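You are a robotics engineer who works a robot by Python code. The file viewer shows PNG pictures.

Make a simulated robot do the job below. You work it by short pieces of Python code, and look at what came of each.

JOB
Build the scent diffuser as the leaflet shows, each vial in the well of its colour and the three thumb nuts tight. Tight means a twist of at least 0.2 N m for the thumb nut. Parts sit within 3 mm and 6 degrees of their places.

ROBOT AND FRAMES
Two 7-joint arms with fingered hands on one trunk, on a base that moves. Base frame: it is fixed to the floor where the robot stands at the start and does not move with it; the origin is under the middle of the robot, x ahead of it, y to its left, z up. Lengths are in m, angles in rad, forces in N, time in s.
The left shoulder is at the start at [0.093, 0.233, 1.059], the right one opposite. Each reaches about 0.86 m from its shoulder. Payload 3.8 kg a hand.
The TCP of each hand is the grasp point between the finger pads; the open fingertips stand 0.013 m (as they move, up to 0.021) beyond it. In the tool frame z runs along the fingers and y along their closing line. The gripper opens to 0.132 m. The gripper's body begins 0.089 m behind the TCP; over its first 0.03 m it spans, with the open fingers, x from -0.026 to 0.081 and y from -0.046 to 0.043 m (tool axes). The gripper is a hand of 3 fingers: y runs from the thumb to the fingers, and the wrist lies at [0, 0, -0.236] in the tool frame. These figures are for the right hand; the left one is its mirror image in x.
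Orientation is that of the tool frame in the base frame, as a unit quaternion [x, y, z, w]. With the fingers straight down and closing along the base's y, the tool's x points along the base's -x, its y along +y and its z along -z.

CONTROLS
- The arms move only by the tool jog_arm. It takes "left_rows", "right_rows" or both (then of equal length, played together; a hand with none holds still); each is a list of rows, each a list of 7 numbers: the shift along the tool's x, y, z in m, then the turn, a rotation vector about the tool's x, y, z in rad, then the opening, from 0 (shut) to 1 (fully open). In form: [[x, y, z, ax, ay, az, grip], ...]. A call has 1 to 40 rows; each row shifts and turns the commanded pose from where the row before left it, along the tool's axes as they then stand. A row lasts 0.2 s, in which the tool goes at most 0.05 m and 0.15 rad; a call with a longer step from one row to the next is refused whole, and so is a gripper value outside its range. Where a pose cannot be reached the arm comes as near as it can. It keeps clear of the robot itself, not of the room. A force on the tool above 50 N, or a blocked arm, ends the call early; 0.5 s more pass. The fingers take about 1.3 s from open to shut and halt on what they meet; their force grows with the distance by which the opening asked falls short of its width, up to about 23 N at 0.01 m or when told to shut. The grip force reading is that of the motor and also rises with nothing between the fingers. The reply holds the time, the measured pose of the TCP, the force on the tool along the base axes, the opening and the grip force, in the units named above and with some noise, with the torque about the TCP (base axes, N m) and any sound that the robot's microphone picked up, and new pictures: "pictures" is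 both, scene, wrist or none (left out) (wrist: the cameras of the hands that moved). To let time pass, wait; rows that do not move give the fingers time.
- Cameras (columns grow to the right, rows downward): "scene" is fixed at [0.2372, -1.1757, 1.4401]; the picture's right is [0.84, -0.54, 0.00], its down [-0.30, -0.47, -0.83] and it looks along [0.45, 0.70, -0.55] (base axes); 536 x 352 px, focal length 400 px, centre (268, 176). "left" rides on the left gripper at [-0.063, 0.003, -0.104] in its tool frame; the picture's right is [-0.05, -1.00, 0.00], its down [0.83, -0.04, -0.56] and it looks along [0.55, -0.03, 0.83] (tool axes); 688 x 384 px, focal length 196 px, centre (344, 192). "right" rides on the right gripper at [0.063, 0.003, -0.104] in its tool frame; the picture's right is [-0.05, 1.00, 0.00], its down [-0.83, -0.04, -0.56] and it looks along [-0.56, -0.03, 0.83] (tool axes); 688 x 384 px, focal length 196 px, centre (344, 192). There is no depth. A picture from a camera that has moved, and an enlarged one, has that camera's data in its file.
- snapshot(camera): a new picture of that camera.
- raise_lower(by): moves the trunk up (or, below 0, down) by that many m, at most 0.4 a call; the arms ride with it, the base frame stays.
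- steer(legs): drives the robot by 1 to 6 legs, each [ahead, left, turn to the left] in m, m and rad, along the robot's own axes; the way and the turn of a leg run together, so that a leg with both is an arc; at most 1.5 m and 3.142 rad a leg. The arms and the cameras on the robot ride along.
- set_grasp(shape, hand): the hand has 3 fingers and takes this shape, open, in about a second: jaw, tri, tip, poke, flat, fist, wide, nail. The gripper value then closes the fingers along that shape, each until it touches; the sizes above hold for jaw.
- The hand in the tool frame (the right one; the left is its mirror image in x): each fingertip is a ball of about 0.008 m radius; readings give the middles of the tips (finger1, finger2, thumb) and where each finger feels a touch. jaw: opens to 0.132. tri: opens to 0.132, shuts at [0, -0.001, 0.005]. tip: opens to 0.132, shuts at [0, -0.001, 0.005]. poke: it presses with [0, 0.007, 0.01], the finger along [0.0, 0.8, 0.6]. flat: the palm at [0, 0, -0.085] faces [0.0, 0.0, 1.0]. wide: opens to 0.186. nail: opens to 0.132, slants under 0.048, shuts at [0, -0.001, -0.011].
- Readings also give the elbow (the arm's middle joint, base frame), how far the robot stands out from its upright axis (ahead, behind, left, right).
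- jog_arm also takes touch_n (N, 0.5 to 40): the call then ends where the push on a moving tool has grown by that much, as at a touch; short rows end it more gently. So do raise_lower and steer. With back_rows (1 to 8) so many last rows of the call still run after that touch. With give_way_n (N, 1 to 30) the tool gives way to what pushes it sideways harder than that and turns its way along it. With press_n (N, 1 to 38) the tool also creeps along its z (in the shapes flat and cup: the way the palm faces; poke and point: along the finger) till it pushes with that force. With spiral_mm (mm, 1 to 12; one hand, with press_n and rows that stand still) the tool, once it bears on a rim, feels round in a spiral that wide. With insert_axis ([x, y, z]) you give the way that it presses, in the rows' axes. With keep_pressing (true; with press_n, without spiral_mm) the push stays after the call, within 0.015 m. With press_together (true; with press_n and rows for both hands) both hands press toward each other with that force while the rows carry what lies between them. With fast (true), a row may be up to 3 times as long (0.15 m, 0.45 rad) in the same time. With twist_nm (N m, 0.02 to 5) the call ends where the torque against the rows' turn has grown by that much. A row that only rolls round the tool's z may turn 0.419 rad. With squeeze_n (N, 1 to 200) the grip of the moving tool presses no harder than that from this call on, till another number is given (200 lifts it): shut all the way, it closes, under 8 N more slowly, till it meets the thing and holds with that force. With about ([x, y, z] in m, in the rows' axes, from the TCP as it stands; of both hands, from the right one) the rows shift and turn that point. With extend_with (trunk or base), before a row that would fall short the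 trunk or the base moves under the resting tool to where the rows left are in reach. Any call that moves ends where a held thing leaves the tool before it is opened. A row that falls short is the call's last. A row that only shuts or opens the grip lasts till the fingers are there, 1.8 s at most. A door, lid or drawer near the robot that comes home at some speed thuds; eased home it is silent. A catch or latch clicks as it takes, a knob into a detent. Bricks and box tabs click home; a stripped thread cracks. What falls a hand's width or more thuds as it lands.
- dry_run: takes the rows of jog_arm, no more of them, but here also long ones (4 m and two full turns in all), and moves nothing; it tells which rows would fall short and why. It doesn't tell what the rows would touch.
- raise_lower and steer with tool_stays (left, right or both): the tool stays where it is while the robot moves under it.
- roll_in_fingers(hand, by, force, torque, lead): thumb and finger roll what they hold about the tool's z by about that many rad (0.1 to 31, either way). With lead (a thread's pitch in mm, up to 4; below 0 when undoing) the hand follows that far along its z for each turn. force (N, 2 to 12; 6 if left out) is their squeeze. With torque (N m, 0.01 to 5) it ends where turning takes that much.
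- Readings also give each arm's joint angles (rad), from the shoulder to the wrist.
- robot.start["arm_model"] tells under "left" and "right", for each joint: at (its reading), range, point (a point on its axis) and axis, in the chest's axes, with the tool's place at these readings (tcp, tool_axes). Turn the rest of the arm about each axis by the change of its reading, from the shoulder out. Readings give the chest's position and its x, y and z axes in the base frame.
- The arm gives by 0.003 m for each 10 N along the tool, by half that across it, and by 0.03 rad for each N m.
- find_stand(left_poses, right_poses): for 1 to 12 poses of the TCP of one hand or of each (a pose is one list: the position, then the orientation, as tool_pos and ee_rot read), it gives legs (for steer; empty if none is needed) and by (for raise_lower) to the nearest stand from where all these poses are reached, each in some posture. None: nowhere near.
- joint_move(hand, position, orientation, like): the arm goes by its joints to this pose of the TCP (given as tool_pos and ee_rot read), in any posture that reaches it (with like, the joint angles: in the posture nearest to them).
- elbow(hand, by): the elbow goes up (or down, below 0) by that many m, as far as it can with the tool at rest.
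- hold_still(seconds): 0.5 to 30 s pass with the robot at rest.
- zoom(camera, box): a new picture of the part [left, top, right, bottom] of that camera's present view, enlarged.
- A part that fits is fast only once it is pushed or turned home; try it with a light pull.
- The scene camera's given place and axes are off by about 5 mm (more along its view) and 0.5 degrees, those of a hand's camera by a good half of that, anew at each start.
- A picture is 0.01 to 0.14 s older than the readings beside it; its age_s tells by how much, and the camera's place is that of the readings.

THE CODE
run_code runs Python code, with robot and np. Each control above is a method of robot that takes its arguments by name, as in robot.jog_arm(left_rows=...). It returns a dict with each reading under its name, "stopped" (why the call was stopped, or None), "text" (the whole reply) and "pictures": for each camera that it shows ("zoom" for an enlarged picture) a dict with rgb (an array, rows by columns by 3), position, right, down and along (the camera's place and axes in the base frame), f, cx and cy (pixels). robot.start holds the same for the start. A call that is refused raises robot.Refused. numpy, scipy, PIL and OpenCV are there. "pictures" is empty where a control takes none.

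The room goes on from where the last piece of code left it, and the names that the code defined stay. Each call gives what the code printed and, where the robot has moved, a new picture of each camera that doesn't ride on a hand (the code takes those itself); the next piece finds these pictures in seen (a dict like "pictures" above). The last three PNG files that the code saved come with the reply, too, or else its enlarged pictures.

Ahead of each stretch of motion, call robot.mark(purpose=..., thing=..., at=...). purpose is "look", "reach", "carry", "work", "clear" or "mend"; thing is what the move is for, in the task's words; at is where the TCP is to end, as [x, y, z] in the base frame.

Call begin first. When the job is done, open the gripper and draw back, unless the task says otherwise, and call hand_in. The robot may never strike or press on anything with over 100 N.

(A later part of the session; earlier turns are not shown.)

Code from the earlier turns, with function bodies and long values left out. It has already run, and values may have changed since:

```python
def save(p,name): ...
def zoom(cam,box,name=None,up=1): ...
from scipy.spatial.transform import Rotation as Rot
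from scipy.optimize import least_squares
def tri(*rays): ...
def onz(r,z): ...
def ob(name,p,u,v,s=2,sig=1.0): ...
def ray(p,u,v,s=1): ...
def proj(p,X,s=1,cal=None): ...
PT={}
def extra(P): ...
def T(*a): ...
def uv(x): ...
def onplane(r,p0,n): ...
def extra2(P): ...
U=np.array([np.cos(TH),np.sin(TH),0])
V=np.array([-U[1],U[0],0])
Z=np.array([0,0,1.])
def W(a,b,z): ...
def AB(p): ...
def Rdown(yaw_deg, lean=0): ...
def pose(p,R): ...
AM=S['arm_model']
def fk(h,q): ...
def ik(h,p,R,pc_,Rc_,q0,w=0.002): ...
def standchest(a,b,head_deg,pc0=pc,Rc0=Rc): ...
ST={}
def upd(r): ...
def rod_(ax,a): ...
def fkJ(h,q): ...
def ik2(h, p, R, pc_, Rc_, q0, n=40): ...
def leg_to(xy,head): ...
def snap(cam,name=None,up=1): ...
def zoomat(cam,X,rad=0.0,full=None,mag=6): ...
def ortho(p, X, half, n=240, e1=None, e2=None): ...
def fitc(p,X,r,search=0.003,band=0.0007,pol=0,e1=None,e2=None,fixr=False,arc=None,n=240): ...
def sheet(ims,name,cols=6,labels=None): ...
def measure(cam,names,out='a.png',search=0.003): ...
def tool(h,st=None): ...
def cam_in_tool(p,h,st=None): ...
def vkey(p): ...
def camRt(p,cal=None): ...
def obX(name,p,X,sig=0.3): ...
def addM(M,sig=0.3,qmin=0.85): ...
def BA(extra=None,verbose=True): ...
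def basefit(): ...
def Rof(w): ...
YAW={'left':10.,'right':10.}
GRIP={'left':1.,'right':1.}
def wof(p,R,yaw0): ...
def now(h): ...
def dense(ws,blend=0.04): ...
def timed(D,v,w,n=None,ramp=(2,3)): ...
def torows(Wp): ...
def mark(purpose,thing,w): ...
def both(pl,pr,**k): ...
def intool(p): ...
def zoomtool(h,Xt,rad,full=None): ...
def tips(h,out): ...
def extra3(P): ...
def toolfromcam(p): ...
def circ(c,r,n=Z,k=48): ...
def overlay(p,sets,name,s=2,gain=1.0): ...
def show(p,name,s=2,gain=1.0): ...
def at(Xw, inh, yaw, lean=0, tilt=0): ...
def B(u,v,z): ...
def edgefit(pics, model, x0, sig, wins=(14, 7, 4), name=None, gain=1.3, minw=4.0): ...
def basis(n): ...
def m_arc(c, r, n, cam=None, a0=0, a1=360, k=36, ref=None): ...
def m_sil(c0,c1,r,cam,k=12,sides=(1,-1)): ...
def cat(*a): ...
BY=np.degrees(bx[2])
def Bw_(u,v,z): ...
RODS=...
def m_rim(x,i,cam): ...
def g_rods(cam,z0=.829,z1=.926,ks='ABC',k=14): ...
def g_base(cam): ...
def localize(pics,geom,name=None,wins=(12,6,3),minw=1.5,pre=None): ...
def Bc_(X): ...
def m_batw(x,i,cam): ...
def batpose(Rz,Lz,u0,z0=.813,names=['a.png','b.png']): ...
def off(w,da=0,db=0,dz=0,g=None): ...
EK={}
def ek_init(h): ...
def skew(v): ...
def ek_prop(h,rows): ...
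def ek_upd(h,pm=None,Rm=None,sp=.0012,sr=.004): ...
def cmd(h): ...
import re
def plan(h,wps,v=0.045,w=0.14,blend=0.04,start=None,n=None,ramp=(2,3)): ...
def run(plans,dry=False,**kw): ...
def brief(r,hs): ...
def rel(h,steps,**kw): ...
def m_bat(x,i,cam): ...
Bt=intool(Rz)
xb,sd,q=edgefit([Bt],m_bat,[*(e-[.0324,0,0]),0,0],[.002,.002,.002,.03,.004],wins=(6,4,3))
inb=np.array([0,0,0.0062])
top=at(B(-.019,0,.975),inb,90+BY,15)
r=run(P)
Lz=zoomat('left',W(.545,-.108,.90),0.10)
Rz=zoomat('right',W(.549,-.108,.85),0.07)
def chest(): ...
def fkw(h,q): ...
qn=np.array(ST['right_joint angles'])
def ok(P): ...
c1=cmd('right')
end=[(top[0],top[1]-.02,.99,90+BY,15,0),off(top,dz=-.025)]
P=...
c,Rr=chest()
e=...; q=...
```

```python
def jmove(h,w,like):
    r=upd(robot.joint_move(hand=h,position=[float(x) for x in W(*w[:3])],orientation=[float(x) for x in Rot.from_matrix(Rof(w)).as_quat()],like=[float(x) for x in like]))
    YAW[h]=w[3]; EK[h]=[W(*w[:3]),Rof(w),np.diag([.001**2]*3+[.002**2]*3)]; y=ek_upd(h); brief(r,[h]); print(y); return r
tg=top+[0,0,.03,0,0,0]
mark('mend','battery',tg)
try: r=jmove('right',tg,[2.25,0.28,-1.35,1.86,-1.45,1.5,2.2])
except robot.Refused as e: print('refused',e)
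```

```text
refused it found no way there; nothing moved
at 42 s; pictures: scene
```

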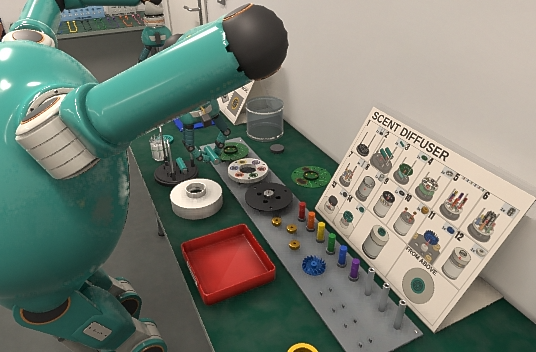

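```python
def ikq(h,w,q0,fix=None):
    c,Rr=chest(); pt_=Rr.T@(W(*w[:3])-c); Rt_=Rr.T@Rof(w); q=np.array(q0,float)
    for k in range(60):
        x,B_,J,P=fkJ(h,q); e=np.r_[pt_-x,Rot.from_matrix(Rt_@B_.T).as_rotvec()]
        if fix is not None: J=J.copy();J[:,fix]=0
        dq=J.T@np.linalg.solve(J@J.T+1e-5*np.eye(6),e); q+=dq*min(1,.3/np.abs(dq).max())
        if np.abs(e).max()<1e-5: break
    lo,hi=np.array(AM[h]['range']).T; return q,np.abs(e).max(),np.minimum(q-lo,hi-q).min()
res=[]
for a in(.62,.68,.74):
  for b in(-.25,-.33,-.41,-.5):
    for q1 in(1.2,1.5,1.8,2.1):
        w=np.array([a,b,1.0,89,5,0]); q,e,m=ikq('right',w,[q1,1.0,-q1+.5,2.0,-1.5,1.6,1.7],0)
        if e>1e-3 or m<.08: continue
        T_=np.array([fkw('right',qn+(q-qn)*s)[0] for s in np.linspace(0,1,13)]); p0,p1=T_[0,:3],T_[-1,:3]; d=p1-p0
        t=np.clip((T_[:,:3]-p0)@d/(d@d),0,1); dev=np.linalg.norm(T_[:,:3]-p0-t[:,None]*d,axis=1).max()
        res.append((round(dev,3),a,b,q.round(2),round(m,2),T_[:,2].min().round(3),np.abs(T_[:,4:]).max().round(0)))
for x in sorted(res,key=lambda x:x[0])[:40]:print(x)
```

```text
(np.float64(0.094), 0.68, -0.5, array([ 1.5 ,  1.63, -0.97,  2.27, -1.39,  1.55,  1.23]), np.float64(0.25), np.float64(0.983), np.float64(23.0))
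(np.float64(0.096), 0.68, -0.5, array([ 1.8 ,  1.66, -1.33,  2.27, -1.37,  1.46,  1.21]), np.float64(0.24), np.float64(0.983), np.float64(23.0))
(np.float64(0.098), 0.68, -0.5, array([ 1.2 ,  1.52, -0.59,  2.25, -1.44,  1.71,  1.26]), np.float64(0.26), np.float64(0.983), np.float64(23.0))
(np.float64(0.099), 0.68, -0.5, array([ 2.1 ,  1.67, -1.68,  2.28, -1.36,  1.38,  1.2 ]), np.float64(0.24), np.float64(0.983), np.float64(24.0))
(np.float64(0.112), 0.74, -0.5, array([ 2.1 ,  1.56, -1.73,  2.05, -1.35,  1.36,  1.07]), np.float64(0.47), np.float64(0.983), np.float64(23.0))
(np.float64(0.116), 0.74, -0.5, array([ 1.8 ,  1.56, -1.36,  2.05, -1.39,  1.47,  1.09]), np.float64(0.47), np.float64(0.983), np.float64(24.0))
(np.float64(0.119), 0.74, -0.5, array([ 1.5 ,  1.51, -0.98,  2.04, -1.45,  1.6 ,  1.11]), np.float64(0.4), np.float64(0.983), np.float64(24.0))
(np.float64(0.134), 0.74, -0.5, array([ 1.2 ,  1.35, -0.55,  2.03, -1.56,  1.83,  1.12]), np.float64(0.18), np.float64(0.983), np.float64(25.0))
(np.float64(0.148), 0.62, -0.41, array([ 2.1 ,  1.41, -1.54,  2.43, -1.34,  1.37,  1.62]), np.float64(0.08), np.float64(0.983), np.float64(22.0))
(np.float64(0.151), 0.62, -0.41, array([ 1.8 ,  1.38, -1.18,  2.43, -1.37,  1.53,  1.66]), np.float64(0.09), np.float64(0.983), np.float64(22.0))
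(np.float64(0.155), 0.68, -0.41, array([ 2.1 ,  1.38, -1.61,  2.23, -1.35,  1.36,  1.45]), np.float64(0.29), np.float64(0.983), np.float64(22.0))
(np.float64(0.16), 0.62, -0.41, array([ 1.5 ,  1.27, -0.82,  2.41, -1.41,  1.75,  1.7 ]), np.float64(0.1), np.float64(0.983), np.float64(22.0))
(np.float64(0.162), 0.68, -0.41, array([ 1.8 ,  1.35, -1.24,  2.22, -1.41,  1.53,  1.48]), np.float64(0.29), np.float64(0.983), np.float64(23.0))
(np.float64(0.171), 0.74, -0.41, array([ 2.1 ,  1.31, -1.66,  2.  , -1.34,  1.35,  1.28]), np.float64(0.51), np.float64(0.983), np.float64(22.0))
(np.float64(0.176), 0.68, -0.41, array([ 1.5 ,  1.25, -0.86,  2.21, -1.48,  1.75,  1.51]), np.float64(0.26), np.float64(0.983), np.float64(23.0))
(np.float64(0.183), 0.74, -0.41, array([ 1.8 ,  1.3 , -1.27,  2.  , -1.43,  1.54,  1.31]), np.float64(0.47), np.float64(0.983), np.float64(23.0))
(np.float64(0.2), 0.62, -0.33, array([ 2.1 ,  1.12, -1.49,  2.3 , -1.34,  1.39,  1.8 ]), np.float64(0.22), np.float64(0.983), np.float64(21.0))
(np.float64(0.202), 0.74, -0.41, array([ 1.5 ,  1.19, -0.86,  1.99, -1.55,  1.77,  1.33]), np.float64(0.23), np.float64(0.983), np.float64(24.0))
(np.float64(0.213), 0.62, -0.25, array([ 2.1 ,  0.85, -1.44,  2.1 , -1.35,  1.42,  1.88]), np.float64(0.41), np.float64(0.983), np.float64(24.0))
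(np.float64(0.214), 0.62, -0.33, array([ 1.8 ,  1.06, -1.13,  2.29, -1.42,  1.63,  1.85]), np.float64(0.22), np.float64(0.983), np.float64(22.0))
(np.float64(0.218), 0.68, -0.33, array([ 2.1 ,  1.12, -1.55,  2.11, -1.35,  1.37,  1.6 ]), np.float64(0.41), np.float64(0.983), np.float64(21.0))
(np.float64(0.231), 0.74, -0.33, array([ 2.1 ,  1.08, -1.61,  1.89, -1.33,  1.37,  1.41]), np.float64(0.62), np.float64(0.983), np.float64(21.0))
(np.float64(0.234), 0.62, -0.25, array([ 1.8 ,  0.76, -1.09,  2.1 , -1.49,  1.73,  1.93]), np.float64(0.27), np.float64(0.983), np.float64(21.0))
(np.float64(0.235), 0.68, -0.25, array([ 2.1 ,  0.86, -1.5 ,  1.92, -1.35,  1.41,  1.68]), np.float64(0.59), np.float64(0.983), np.float64(24.0))
(np.float64(0.235), 0.68, -0.33, array([ 1.8 ,  1.07, -1.18,  2.1 , -1.45,  1.62,  1.64]), np.float64(0.39), np.float64(0.983), np.float64(22.0))
(np.float64(0.251), 0.74, -0.33, array([ 1.8 ,  1.04, -1.21,  1.89, -1.48,  1.62,  1.45]), np.float64(0.39), np.float64(0.983), np.float64(23.0))
(np.float64(0.259), 0.68, -0.25, array([ 1.8 ,  0.79, -1.12,  1.92, -1.53,  1.71,  1.72]), np.float64(0.3), np.float64(0.983), np.float64(22.0))
(np.float64(0.259), 0.74, -0.25, array([ 2.1 ,  0.84, -1.56,  1.71, -1.33,  1.4 ,  1.48]), np.float64(0.61), np.float64(0.983), np.float64(24.0))
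(np.float64(0.288), 0.74, -0.25, array([ 1.8 ,  0.78, -1.14,  1.71, -1.56,  1.7 ,  1.52]), np.float64(0.3), np.float64(0.983), np.float64(23.0))
at 42 s; pictures: none, as the robot has not moved
```

```python
w=np.array([.68,-.41,1.0,89,5,0]); mark('mend','battery',w)
done=False
for w,q in ((w,[1.8,1.35,-1.24,2.22,-1.41,1.53,1.48]),(np.array([.68,-.47,1.0,89,5,0]),[1.6,1.52,-1.05,2.26,-1.4,1.55,1.3])):
    try: r=jmove('right',w,q); done=True; break
    except robot.Refused as e: print('refused',e)
def go(P,**kw):
    good,txt=ok(P)
    if not good: raise RuntimeError('dry run: '+txt)
    return run(P,**kw)
if done:
    mark('carry','battery',at(B(-.019,0,.8117),inb,90+BY,15))
    r=go({'right':plan('right',[(top[0]+.01,top[1]-.025,.99,90+BY,14,0),off(top,dz=-.025)],blend=0.03)})
    Lz=zoomat('left',W(.545,-.108,.90),0.10);show(Lz,'b.png')
    Rz=zoomat('right',W(.549,-.108,.85),0.07);show(Rz,'a.png',gain=1.3)
```

```text
refused it found no way there; nothing moved
refused it found no way there; nothing moved
at 42 s; pictures: scene
```

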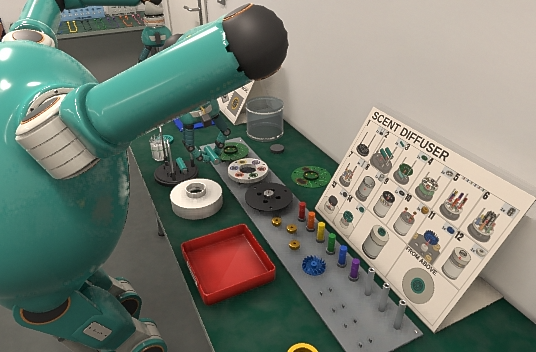

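```python
done=False
for a,b,z,ln,q1 in[(.68,-.5,1.0,5,1.2),(.68,-.5,1.03,9,1.5),(.66,-.55,1.0,9,1.2),(.68,-.55,1.0,0,0.9),(.68,-.6,1.0,0,0.7)]:
    w=np.array([a,b,z,89,ln,0]); q,e,m=ikq('right',w,[q1,1.4,-q1+.5,2.2,-1.5,1.6,1.3],0); print(w,q,e,m)
    mark('mend','battery',w)
    try: r=jmove('right',w,q); done=True; break
    except robot.Refused as e: print('refused',e)
```

```text
[ 0.68 -0.5   1.   89.    5.    0.  ] [ 1.2     1.5187 -0.5928  2.2521 -1.4369  1.7085  1.2559] 2.32322215354408e-08 0.2611963419156198
refused it found no way there; nothing moved
[ 0.68 -0.5   1.03 89.    9.    0.  ] [ 1.5     1.6468 -0.865   2.2938 -1.3772  1.5995  1.2568] 8.038365929677207e-07 0.21950046775396892
refused it found no way there; nothing moved
[ 0.66 -0.55  1.   89.    9.    0.  ] [ 1.2     1.8797 -0.731   2.3729 -1.382   1.4089  1.1091] 6.30010837943118e-09 0.14040319480512098
refused it found no way there; nothing moved
[ 0.68 -0.55  1.   89.    0.    0.  ] [ 0.9     1.5246 -0.2757  2.1484 -1.4022  1.8231  1.079 ] 6.540831001772348e-07 0.18405979880837053
right at [ 0.68   -0.55    0.9983 89.0292 -0.1617  0.0098] F [0.6 0.5 0.3] T [-0.01, -0.02, 0.0] gap 0.0139 gf 14.5 q [0.909, 1.513, -0.293, 2.138, -1.407, 1.827, 1.077]
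t 46.4 ['right_touch: [[0.0106, 0.0091, 0.0056], [-0.0123, 0.0089, 0.0057], [0.0007, -0.0089, 0.0049]]']
[ 0.     -0.     -0.0017  0.0002  0.0028  0.0005]
at 46 s; pictures: scene
```

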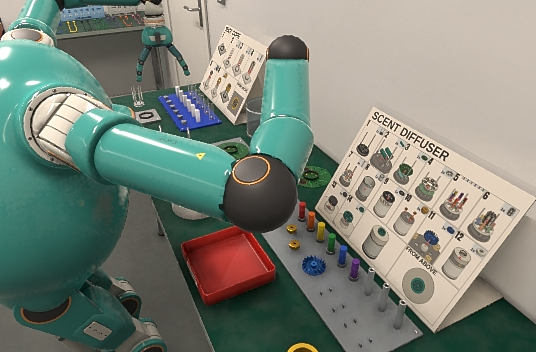

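```python
mark('carry','battery',at(B(-.019,0,.8117),inb,90+BY,15))
r=go({'right':plan('right',[(.65,-.33,1.0,89,4,0),(top[0]+.012,top[1]-.025,.99,90+BY,14,0),off(top,dz=-.025)],blend=[.12,0.03])})
Lz=zoomat('left',W(.545,-.108,.90),0.10);show(Lz,'b.png')
Rz=zoomat('right',W(.549,-.108,.85),0.07);show(Rz,'a.png',gain=1.3)
```

```text
right at [ 0.5294 -0.1071  0.957  88.4027 14.9093  0.0693] F [ 0.1 -0.4 -1.5] T [0.02, -0.01, 0.02] gap 0.0139 gf 14.2 q [2.011, 0.211, -1.299, 1.876, -1.669, 1.684, 2.286]
t 49.6 ['right_touch: [[0.0112, 0.0097, 0.0058], [-0.0115, 0.0089, 0.0064], [-0.0003, -0.0083, 0.0053]]']
at 50 s; pictures: scene, b.png, a.png
```

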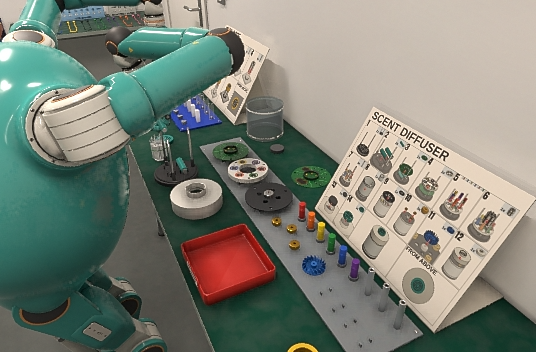

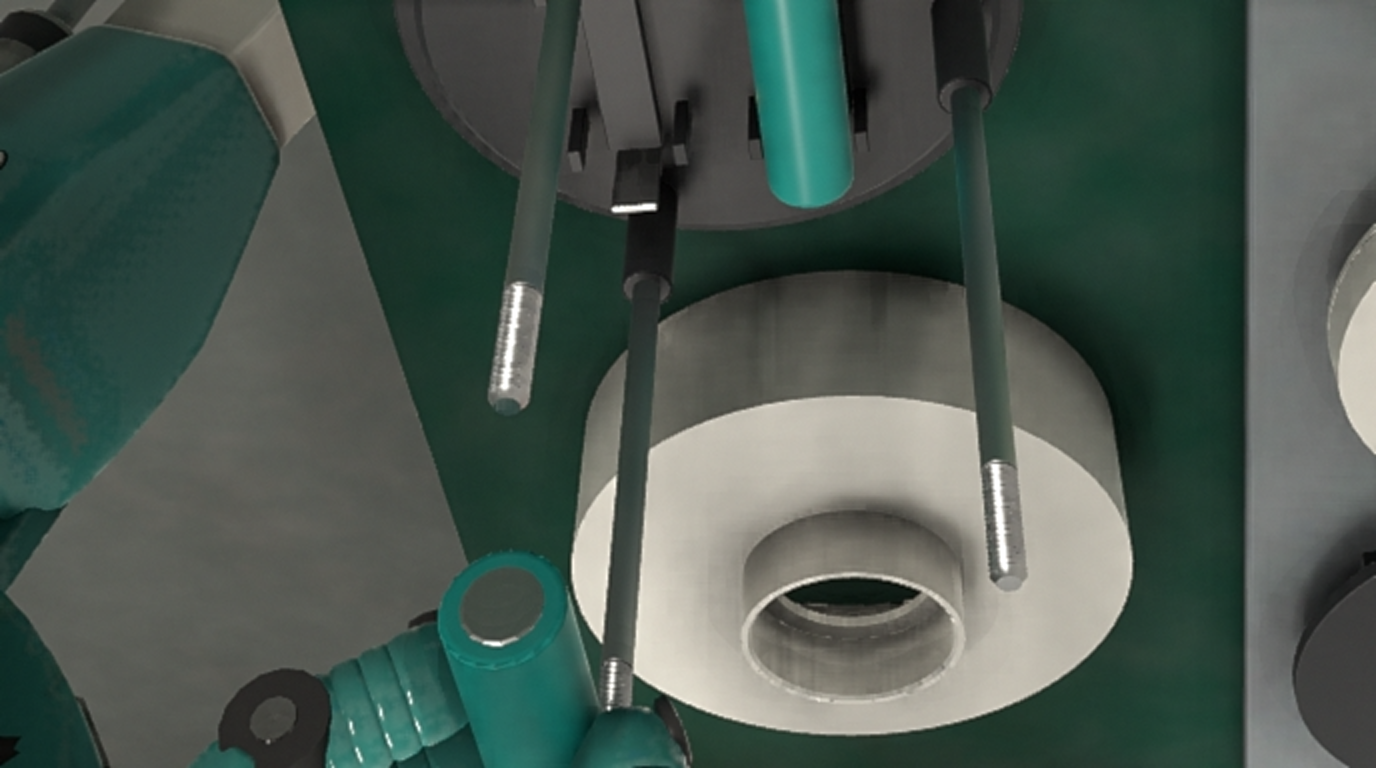

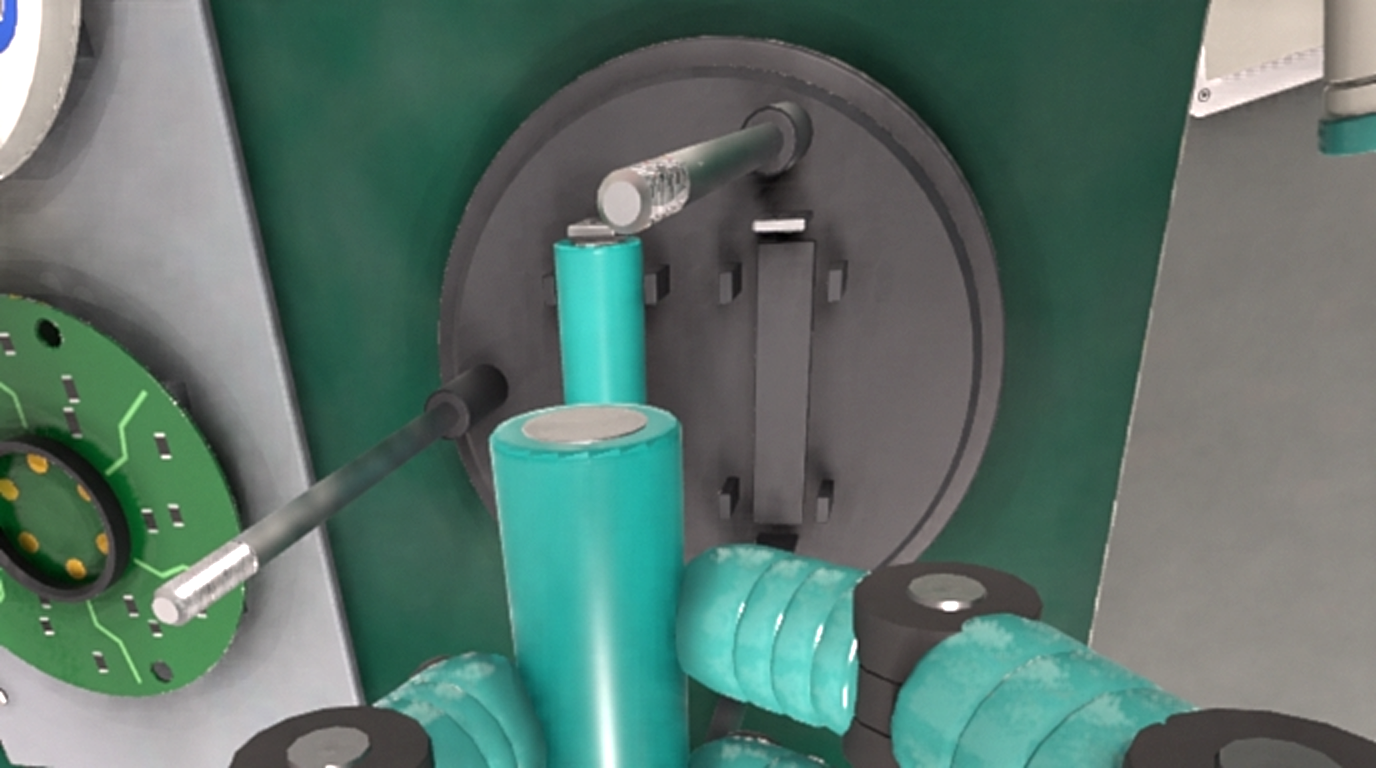

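```python
ZR=float(np.mean([PT['rod'+k][2] for k in'ABC']))
def g_tips(cam,ks='ABC'): return cat(*[m_arc(Bw_(*RODS[k],ZR),.0019,Z,cam,0,360,10) for k in ks],*[m_arc(Bw_(*RODS[k],ZR-.0022),.003,Z,cam,110,250,8) for k in ks])
Lz0=zoomat('left',W(.555,-.108,.86),0.085)
localize([Lz0],lambda c,i:cat(g_base(c),g_rods(c)))
localize([Rz],lambda c,i:cat(g_base(c),g_rods(c,.829,.91,'BC')),name=['c.png'],wins=(16,8,4,3))
pt,Rt=toolfromcam(Rz);print(wof(pt,Rt,90),cmd('right'))
c0=pt+Rt@[0,0,.008]
Bw=zoomat('right',c0,0.042); Lz=zoomat('left',c0,0.04)
def m_b2(x,i,cam):
    c=x[:3]; n=V+x[3]*U+x[4]*Z;n/=np.linalg.norm(n); r=.0091; L=.0324
    if i==0: n=-n; return cat(m_sil(c+n*.019,c+n*.030,r,cam,10),m_sil(c-n*.030,c-n*.022,r,cam,8),m_arc(c+n*L,.006,n,cam,k=24),m_arc(c-n*(L-.0008),r-0.0002,n,cam,-60,60,14))
    return cat(m_sil(c+n*.018,c+n*.030,r,cam,6),m_sil(c-n*.030,c-n*.018,r,cam,8),m_arc(c+n*L,.006,n,cam,k=24),m_arc(c-n*(L-.0008),r-0.0002,n,cam,-50,50,10))
xw,sd,q=edgefit([Bw,Lz],m_b2,[*c0,0.025,0],[.002,.002,.002,.03,.06],wins=(8,4,3),name=['a.png','b.png'])
print(Bc_(xw[:3]),xw[3:],sd,q,'in hand',(xw[:3]-pt)@Rt)
print('tips',Bc_(onz(ray(Rz,622,203,2),ZR)),Bc_(onz(ray(Rz,166,608,2),ZR)),RODS)
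```

```text
view left [ 1.09 -0.27 -0.45 -0.22  1.    0.59] sd [0.38 0.58 0.54 1.29 0.91 1.19] (0.61, 0.43)
view right [-0.2   0.77 -0.51  0.36 -0.27 -0.07] sd [0.39 0.33 0.36 1.12 1.4  1.16] (0.59, 0.27)
[ 0.5291 -0.1069  0.9566 88.5843 14.9995  0.1455] [ 0.5292 -0.1068  0.9564 88.5041 14.9753 -0.0153]
[-0.0188 -0.0001  0.9503] [ 0.0207 -0.0018] [0.0001 0.0001 0.0001 0.002  0.0038] (0.56, 0.44) in hand [-0.      0.      0.0065]
tips [-0.018  -0.0489  0.9301] [ 0.0516 -0.0003  0.9301] {'A': (np.float64(-0.01778504745293477), np.float64(0.048864016280867235)), 'B': (np.float64(-0.01778504745293477), np.float64(-0.048864016280867235)), 'C': (0.052, 0.0)}
at 50 s; pictures: c.png, a.png, b.png
```

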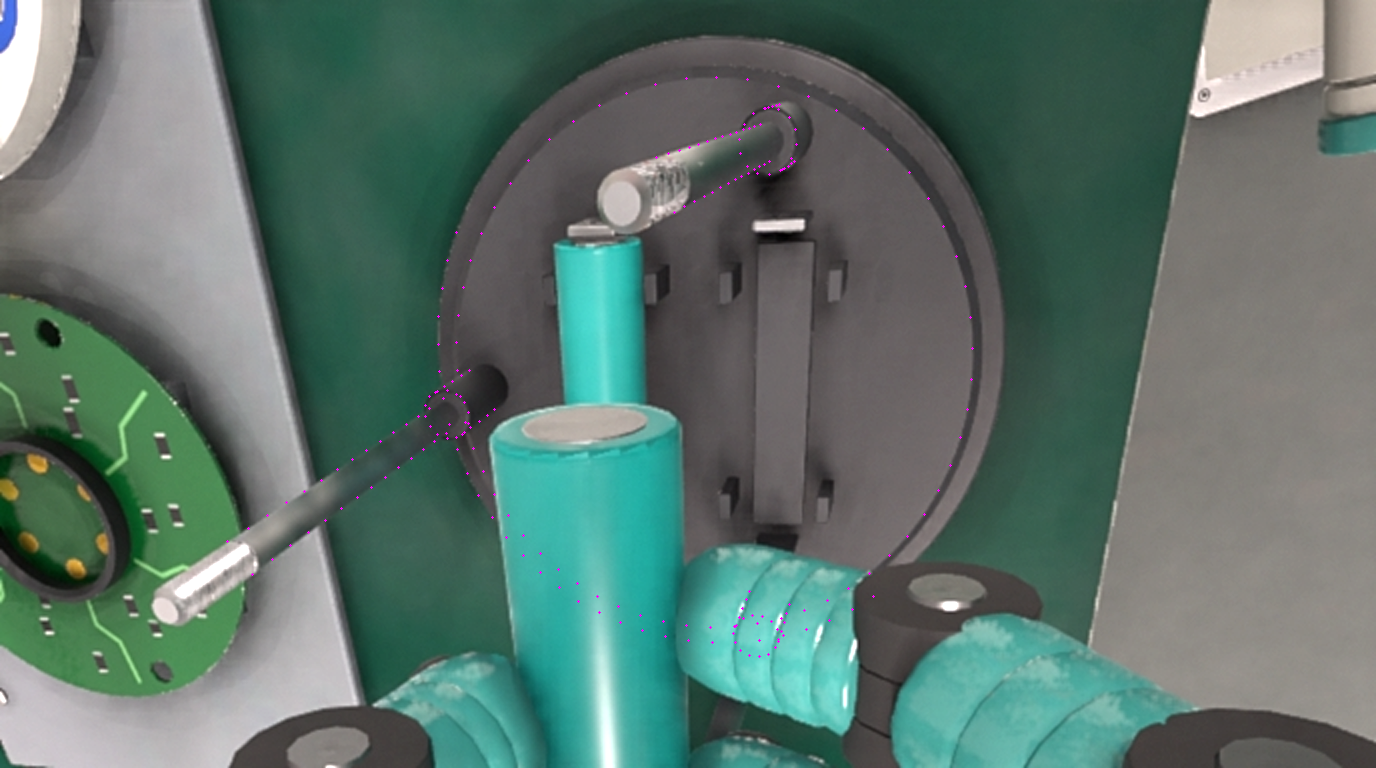

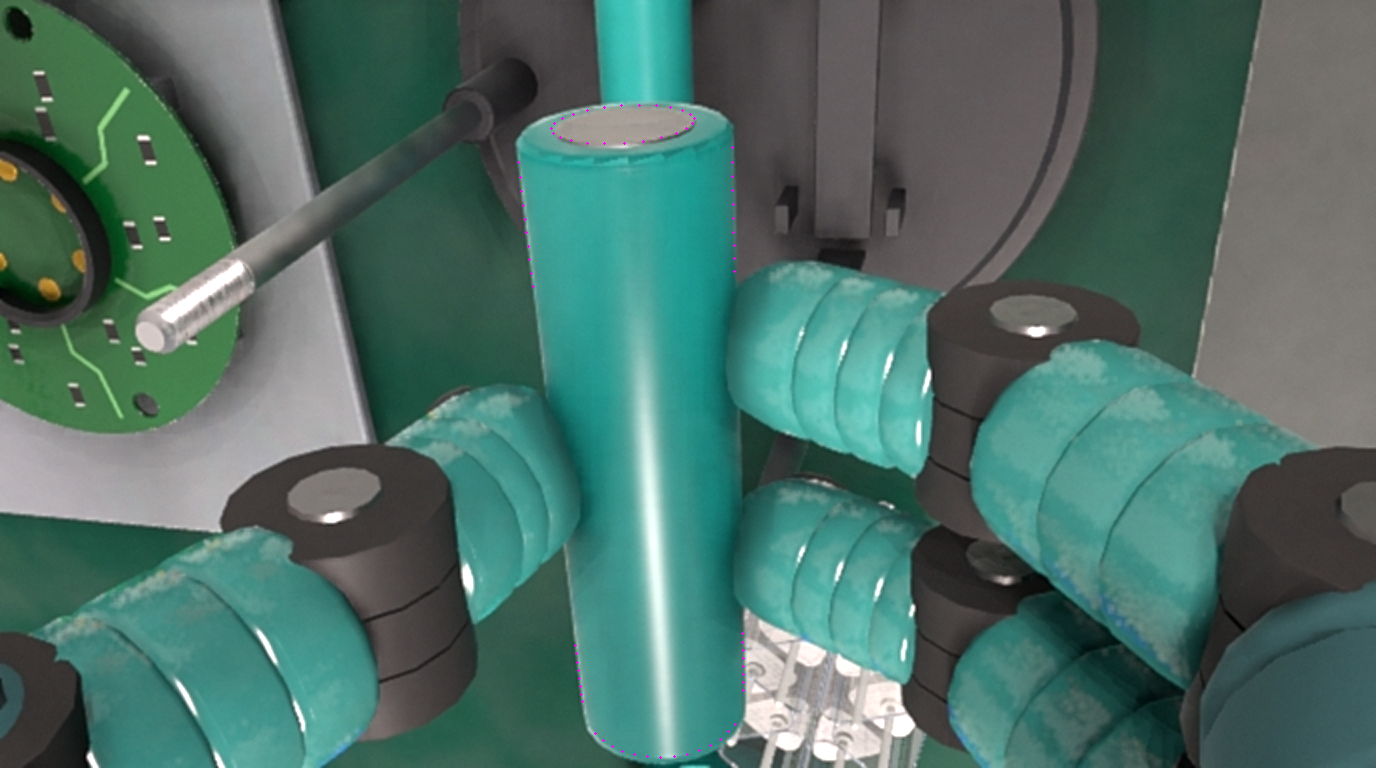

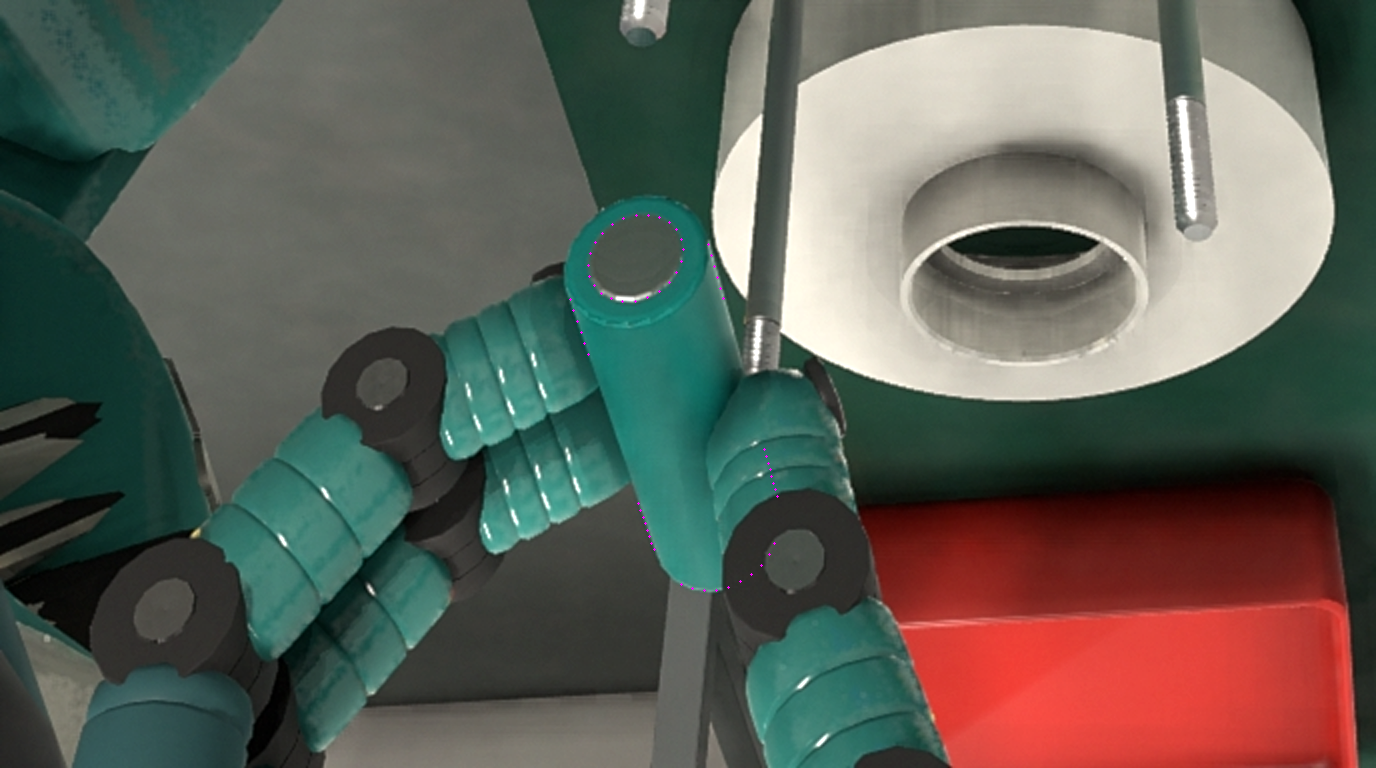

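```python
c1=cmd('right')
r=go({'right':plan('right',[off(c1,-.0002,.0002,.828-.9503)+[0,0,0,-.25,0,0]],v=0.028)})
Lz0=zoomat('left',W(.555,-.108,.86),0.085)
localize([Lz0],lambda c,i:cat(g_base(c),g_rods(c)))
Rz0=zoomat('right',W(.549,-.108,.80),0.07)
localize([Rz0],lambda c,i:cat(g_base(c),g_rods(c,.829,.88,'BC')),wins=(16,8,4,3))
pt,Rt=toolfromcam(Rz0);c0=pt+Rt@[0,0,.0065]
Bw=zoomat('right',c0,0.05); Lz=zoomat('left',c0,0.04)
xw,sd,q=edgefit([Bw,Lz],m_b2,[*c0,0.025,0],[.001,.001,.001,.02,.02],wins=(6,4,3),name=['a.png','b.png'])
print(Bc_(xw[:3]),xw[3:],sd,q,'in hand',(xw[:3]-pt)@Rt)
```

```text
right at [ 0.5281 -0.1072  0.833  88.4027 14.9093  0.0693] F [ 0.4 -1.1 -0.7] T [0.0, 0.05, 0.0] gap 0.0139 gf 13.7 q [1.841, 0.127, -1.541, 1.82, -1.897, 1.524, 2.325]
t 51.3 ['right_touch: [[0.0107, 0.0091, 0.0058], [-0.0121, 0.009, 0.0063], [0.0006, -0.009, 0.0047]]']
view left [ 1.11 -0.39 -0.71 -0.24  0.85  0.34] sd [0.41 0.57 0.56 1.3  0.99 1.28] (0.52, 0.52)
view right [-0.49  0.88 -0.76  0.05 -0.47  0.06] sd [0.23 0.19 0.23 1.14 1.35 1.08] (0.51, 0.45)
[-0.0195  0.0004  0.8277] [0.0203 0.0045] [0.0001 0.0001 0.0001 0.0024 0.0048] (0.66, 0.29) in hand [-0.0002  0.0001  0.0059]
at 51 s; pictures: scene, a.png, b.png
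```

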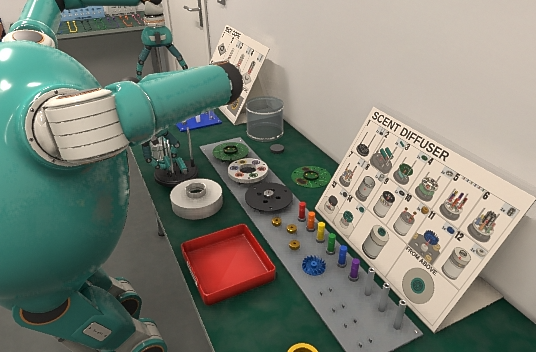

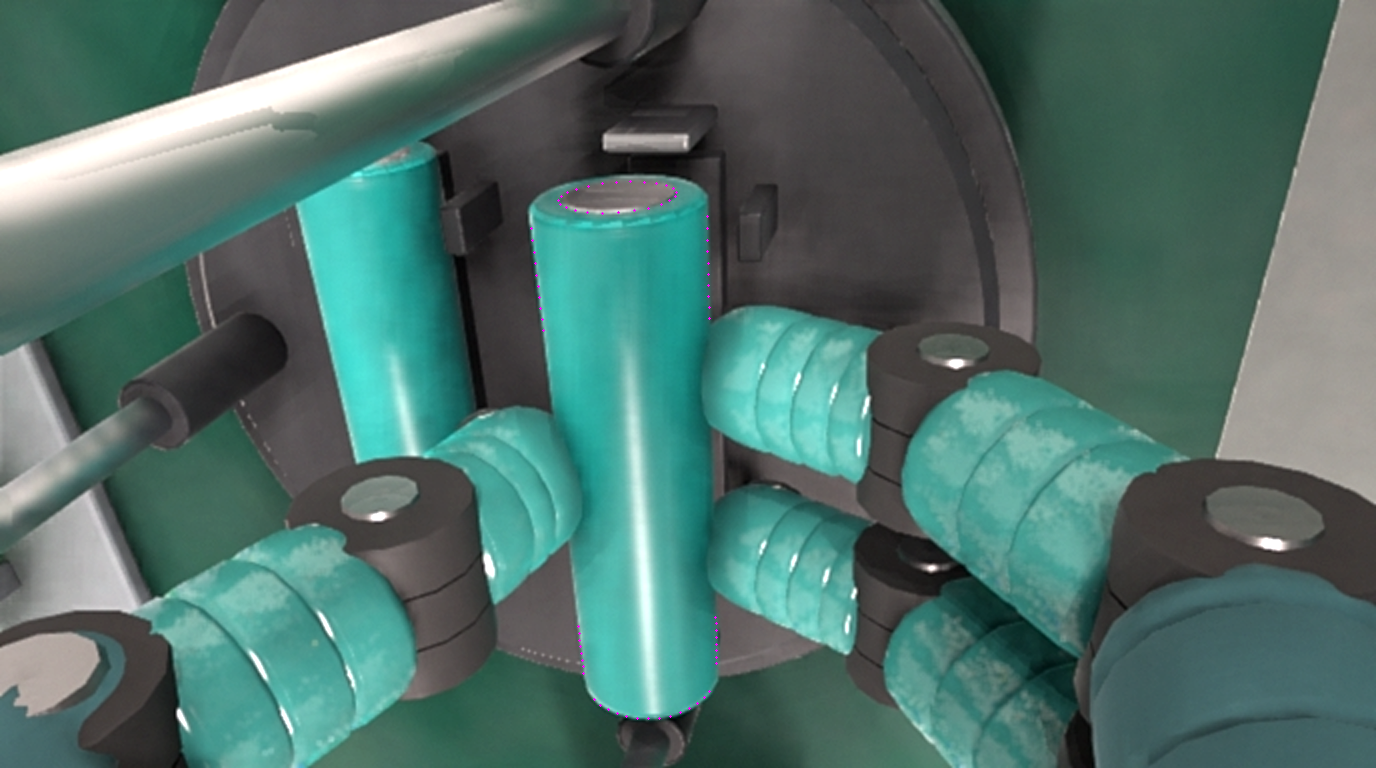

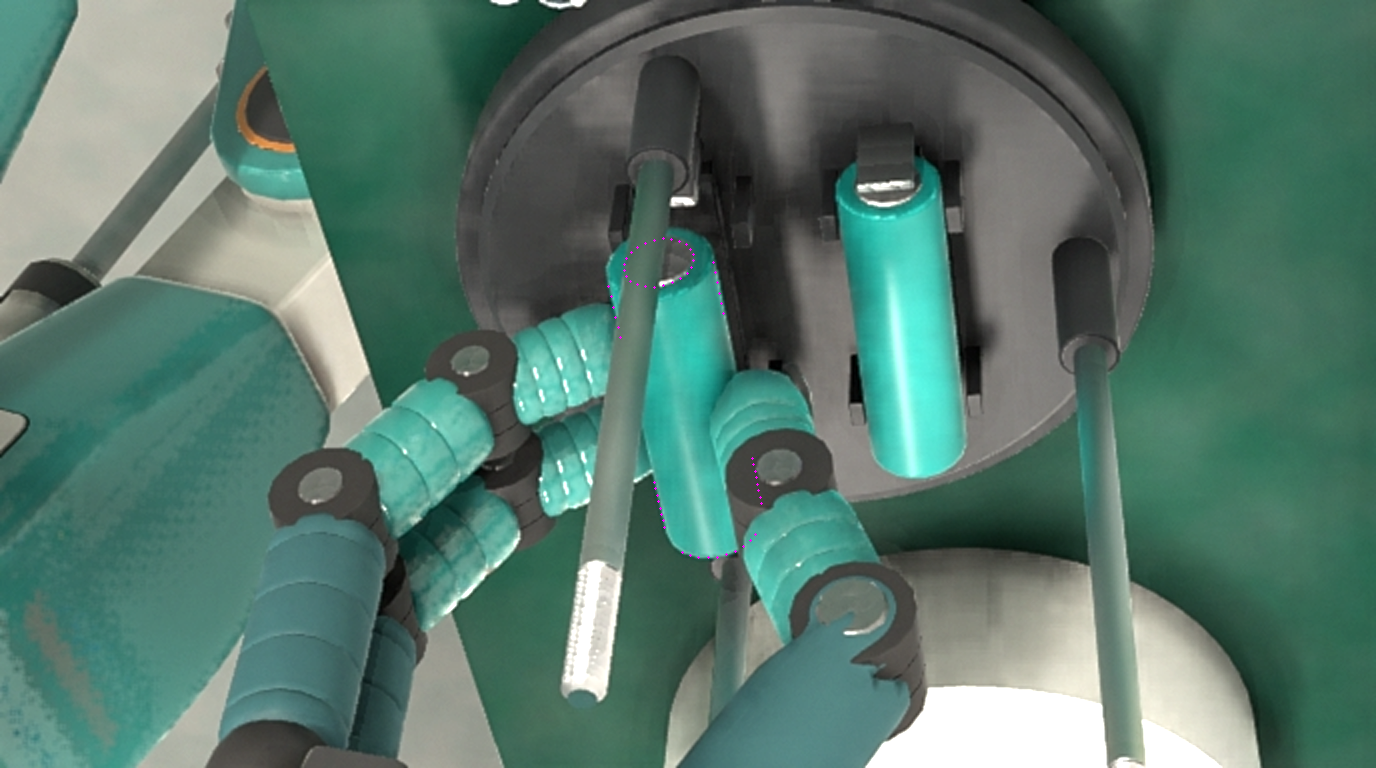

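```python
mark('work','battery',at(B(-.019,0,.8117),inb,90+BY,15))
r=rel('right',[[0.0005,-0.0002,-0.004,-.2,0]]+[[0,0,-0.004,0,0]]*2+[[0,0,-0.003,0,0]]*2+[[0,0,-0.0015,0,0]]*3,touch_n=17,squeeze_n=22)
def chk_b():
    Lz0=zoomat('left',W(.555,-.108,.86),0.085)
    localize([Lz0],lambda c,i:cat(g_base(c),g_rods(c)))
    Rz0=zoomat('right',W(.549,-.108,.80),0.07)
    localize([Rz0],lambda c,i:cat(g_base(c),g_rods(c,.829,.88,'BC')),wins=(16,8,4,3))
    pt,Rt=toolfromcam(Rz0);c0=Bw_(-.019,0,.8125)
    Bw=zoomat('right',c0,0.05); Lz=zoomat('left',c0,0.04)
    xw,sd,q=edgefit([Bw,Lz],m_b2,[*c0,0.025,0],[.001,.001,.002,.02,.03],wins=(6,4,3),name=['a.png','b.png'])
    print(Bc_(xw[:3]),xw[3:],sd,q,'in hand',(xw[:3]-pt)@Rt)
chk_b()
```

```text
right at [ 0.529  -0.1069  0.817  87.972  14.8305 -0.0629] F [ 0.4 -4.5 11.7] T [-0.03, -0.04, 0.0] gap 0.0153 gf 21.4 q [1.815, 0.113, -1.571, 1.798, -1.93, 1.504, 2.332]
t 53.2 ['right_touch: [[0.0115, 0.0094, 0.0057], [-0.0125, 0.0087, 0.0055], [-0.0004, -0.0087, 0.0037]]', 'heard: snap']
view left [ 1.13 -0.33 -0.58 -0.42  0.77  0.5 ] sd [0.41 0.57 0.56 1.3  0.98 1.3 ] (0.49, 0.54)
view right [-0.28 -0.05 -0.9   0.11 -0.3  -0.02] sd [0.2  0.18 0.22 1.1  1.31 1.14] (0.49, 0.55)
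[-0.0191  0.0001  0.8122] [0.0285 0.0264] [0.0001 0.0001 0.0001 0.0026 0.0049] (0.67, 0.38) in hand [ 0.0001 -0.0001  0.0046]
at 53 s; pictures: scene, a.png, b.png
```

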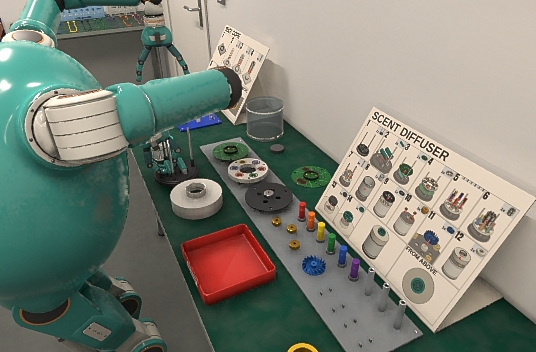

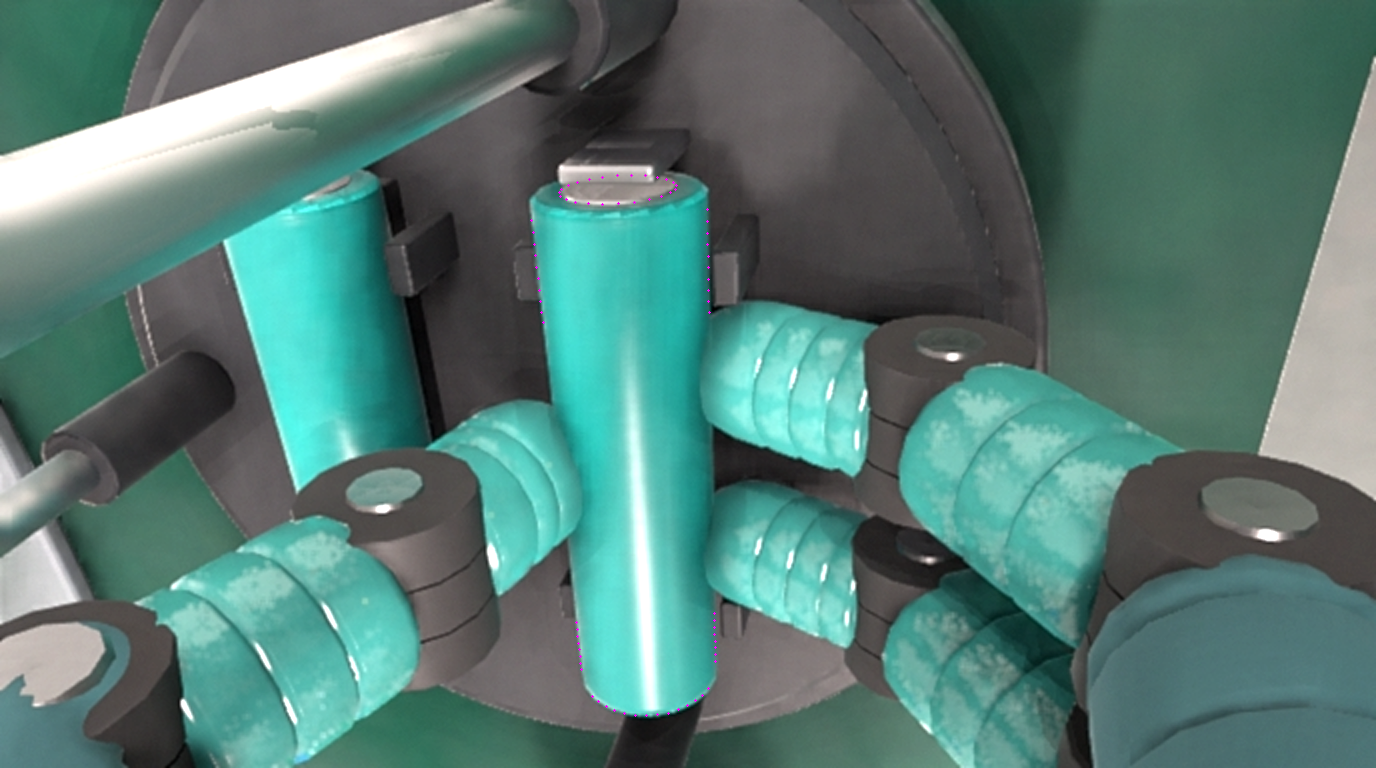

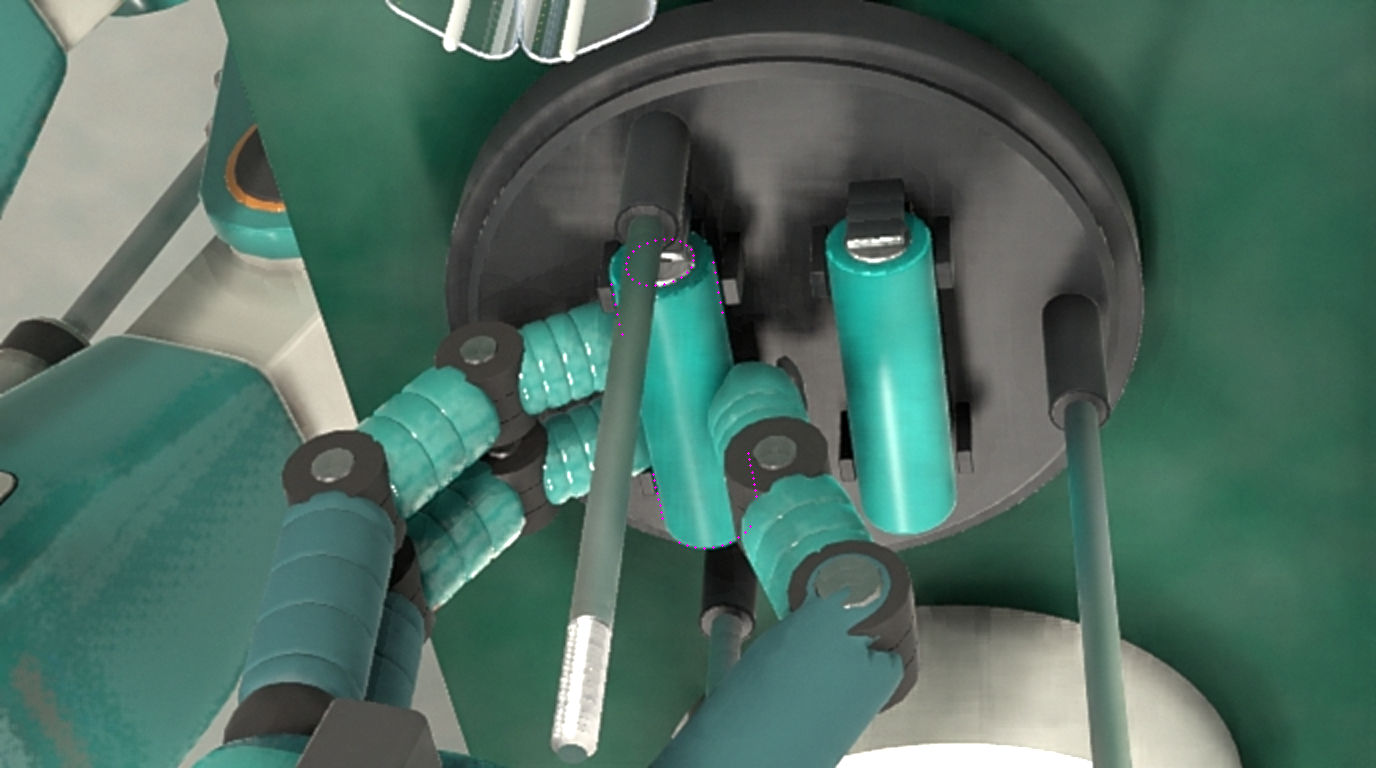

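```python
def discfit(pref):
    ang=np.radians([110,250,0]); M=0.052*np.stack([np.cos(ang),np.sin(ang)],1); Q=np.array([AB(PT[pref+k])[:2] for k in'ABC'])
    s=least_squares(lambda x:((M@np.array([[np.cos(x[2]),np.sin(x[2])],[-np.sin(x[2]),np.cos(x[2])]])+x[:2])-Q).ravel(),[.74,-.11,0]); return np.r_[s.x[:2],PT[pref+'A'][2],np.degrees(s.x[2])]
pcb=discfit('p');ring=discfit('r');plate=discfit('m');print(pcb,ring,plate)
c0=cmd('right'); print(c0); mark('clear','battery',(c0[0],c0[1],.96))
w0=np.r_[c0,0]
Wp=np.array([w0,off(w0,0,0,.002,.16),off(w0,0,0,.004,.16),off(w0,0,0,.008,.16),off(w0,-.002,0,.02,.16),off(w0,-.003,0,.045,.16),off(w0,-.003,0,.08,.16),off(w0,-.003,0,.115,.16),off(w0,-.002,0,.14,.16)])
r=go({'right':Wp})
g=(pcb[0],pcb[1],.85,122+pcb[3],0,0,1.0)
mark('reach','circuit board',(g[0],g[1],.80))
c1=cmd('right')
r=go({'right':plan('right',[(c1[0]+.03,c1[1],.985,92,12,0,.35),(g[0]-.01,g[1],.96,118,1,0,1.0),g],blend=[.03,.06])})
Rz=zoomat('right',W(*pcb[:3]),0.07);show(Rz,'a.png')
Lz=zoomat('left',W(.555,-.108,.86),0.085);show(Lz,'b.png')
```

```text
[ 0.7387 -0.0758  0.8001 -0.3124] [ 0.7377 -0.2158  0.8111 -0.3285] [ 0.737  -0.3556  0.802  -0.3534]
[ 0.5292 -0.1068  0.8119 88.0685 14.94   -0.0193]
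right at [ 0.5274 -0.108   0.9513 88.0723 14.7462  0.0373] F [-0.8  0.3 -0.1] T [0.02, 0.02, 0.03] gap 0.022 gf 0.1 q [1.998, 0.204, -1.307, 1.874, -1.679, 1.679, 2.299]
t 55.2 []
right at [  0.7394  -0.0758   0.8489 121.4793   0.158    0.0357] F [-0.3  0.4 -0.2] T [-0.03, -0.01, -0.02] gap 0.1311 gf 0.1 q [1.782, 0.15, -1.342, 0.927, -1.644, 1.459, 0.773]
t 57.7 []
at 58 s; pictures: scene, a.png, b.png
```

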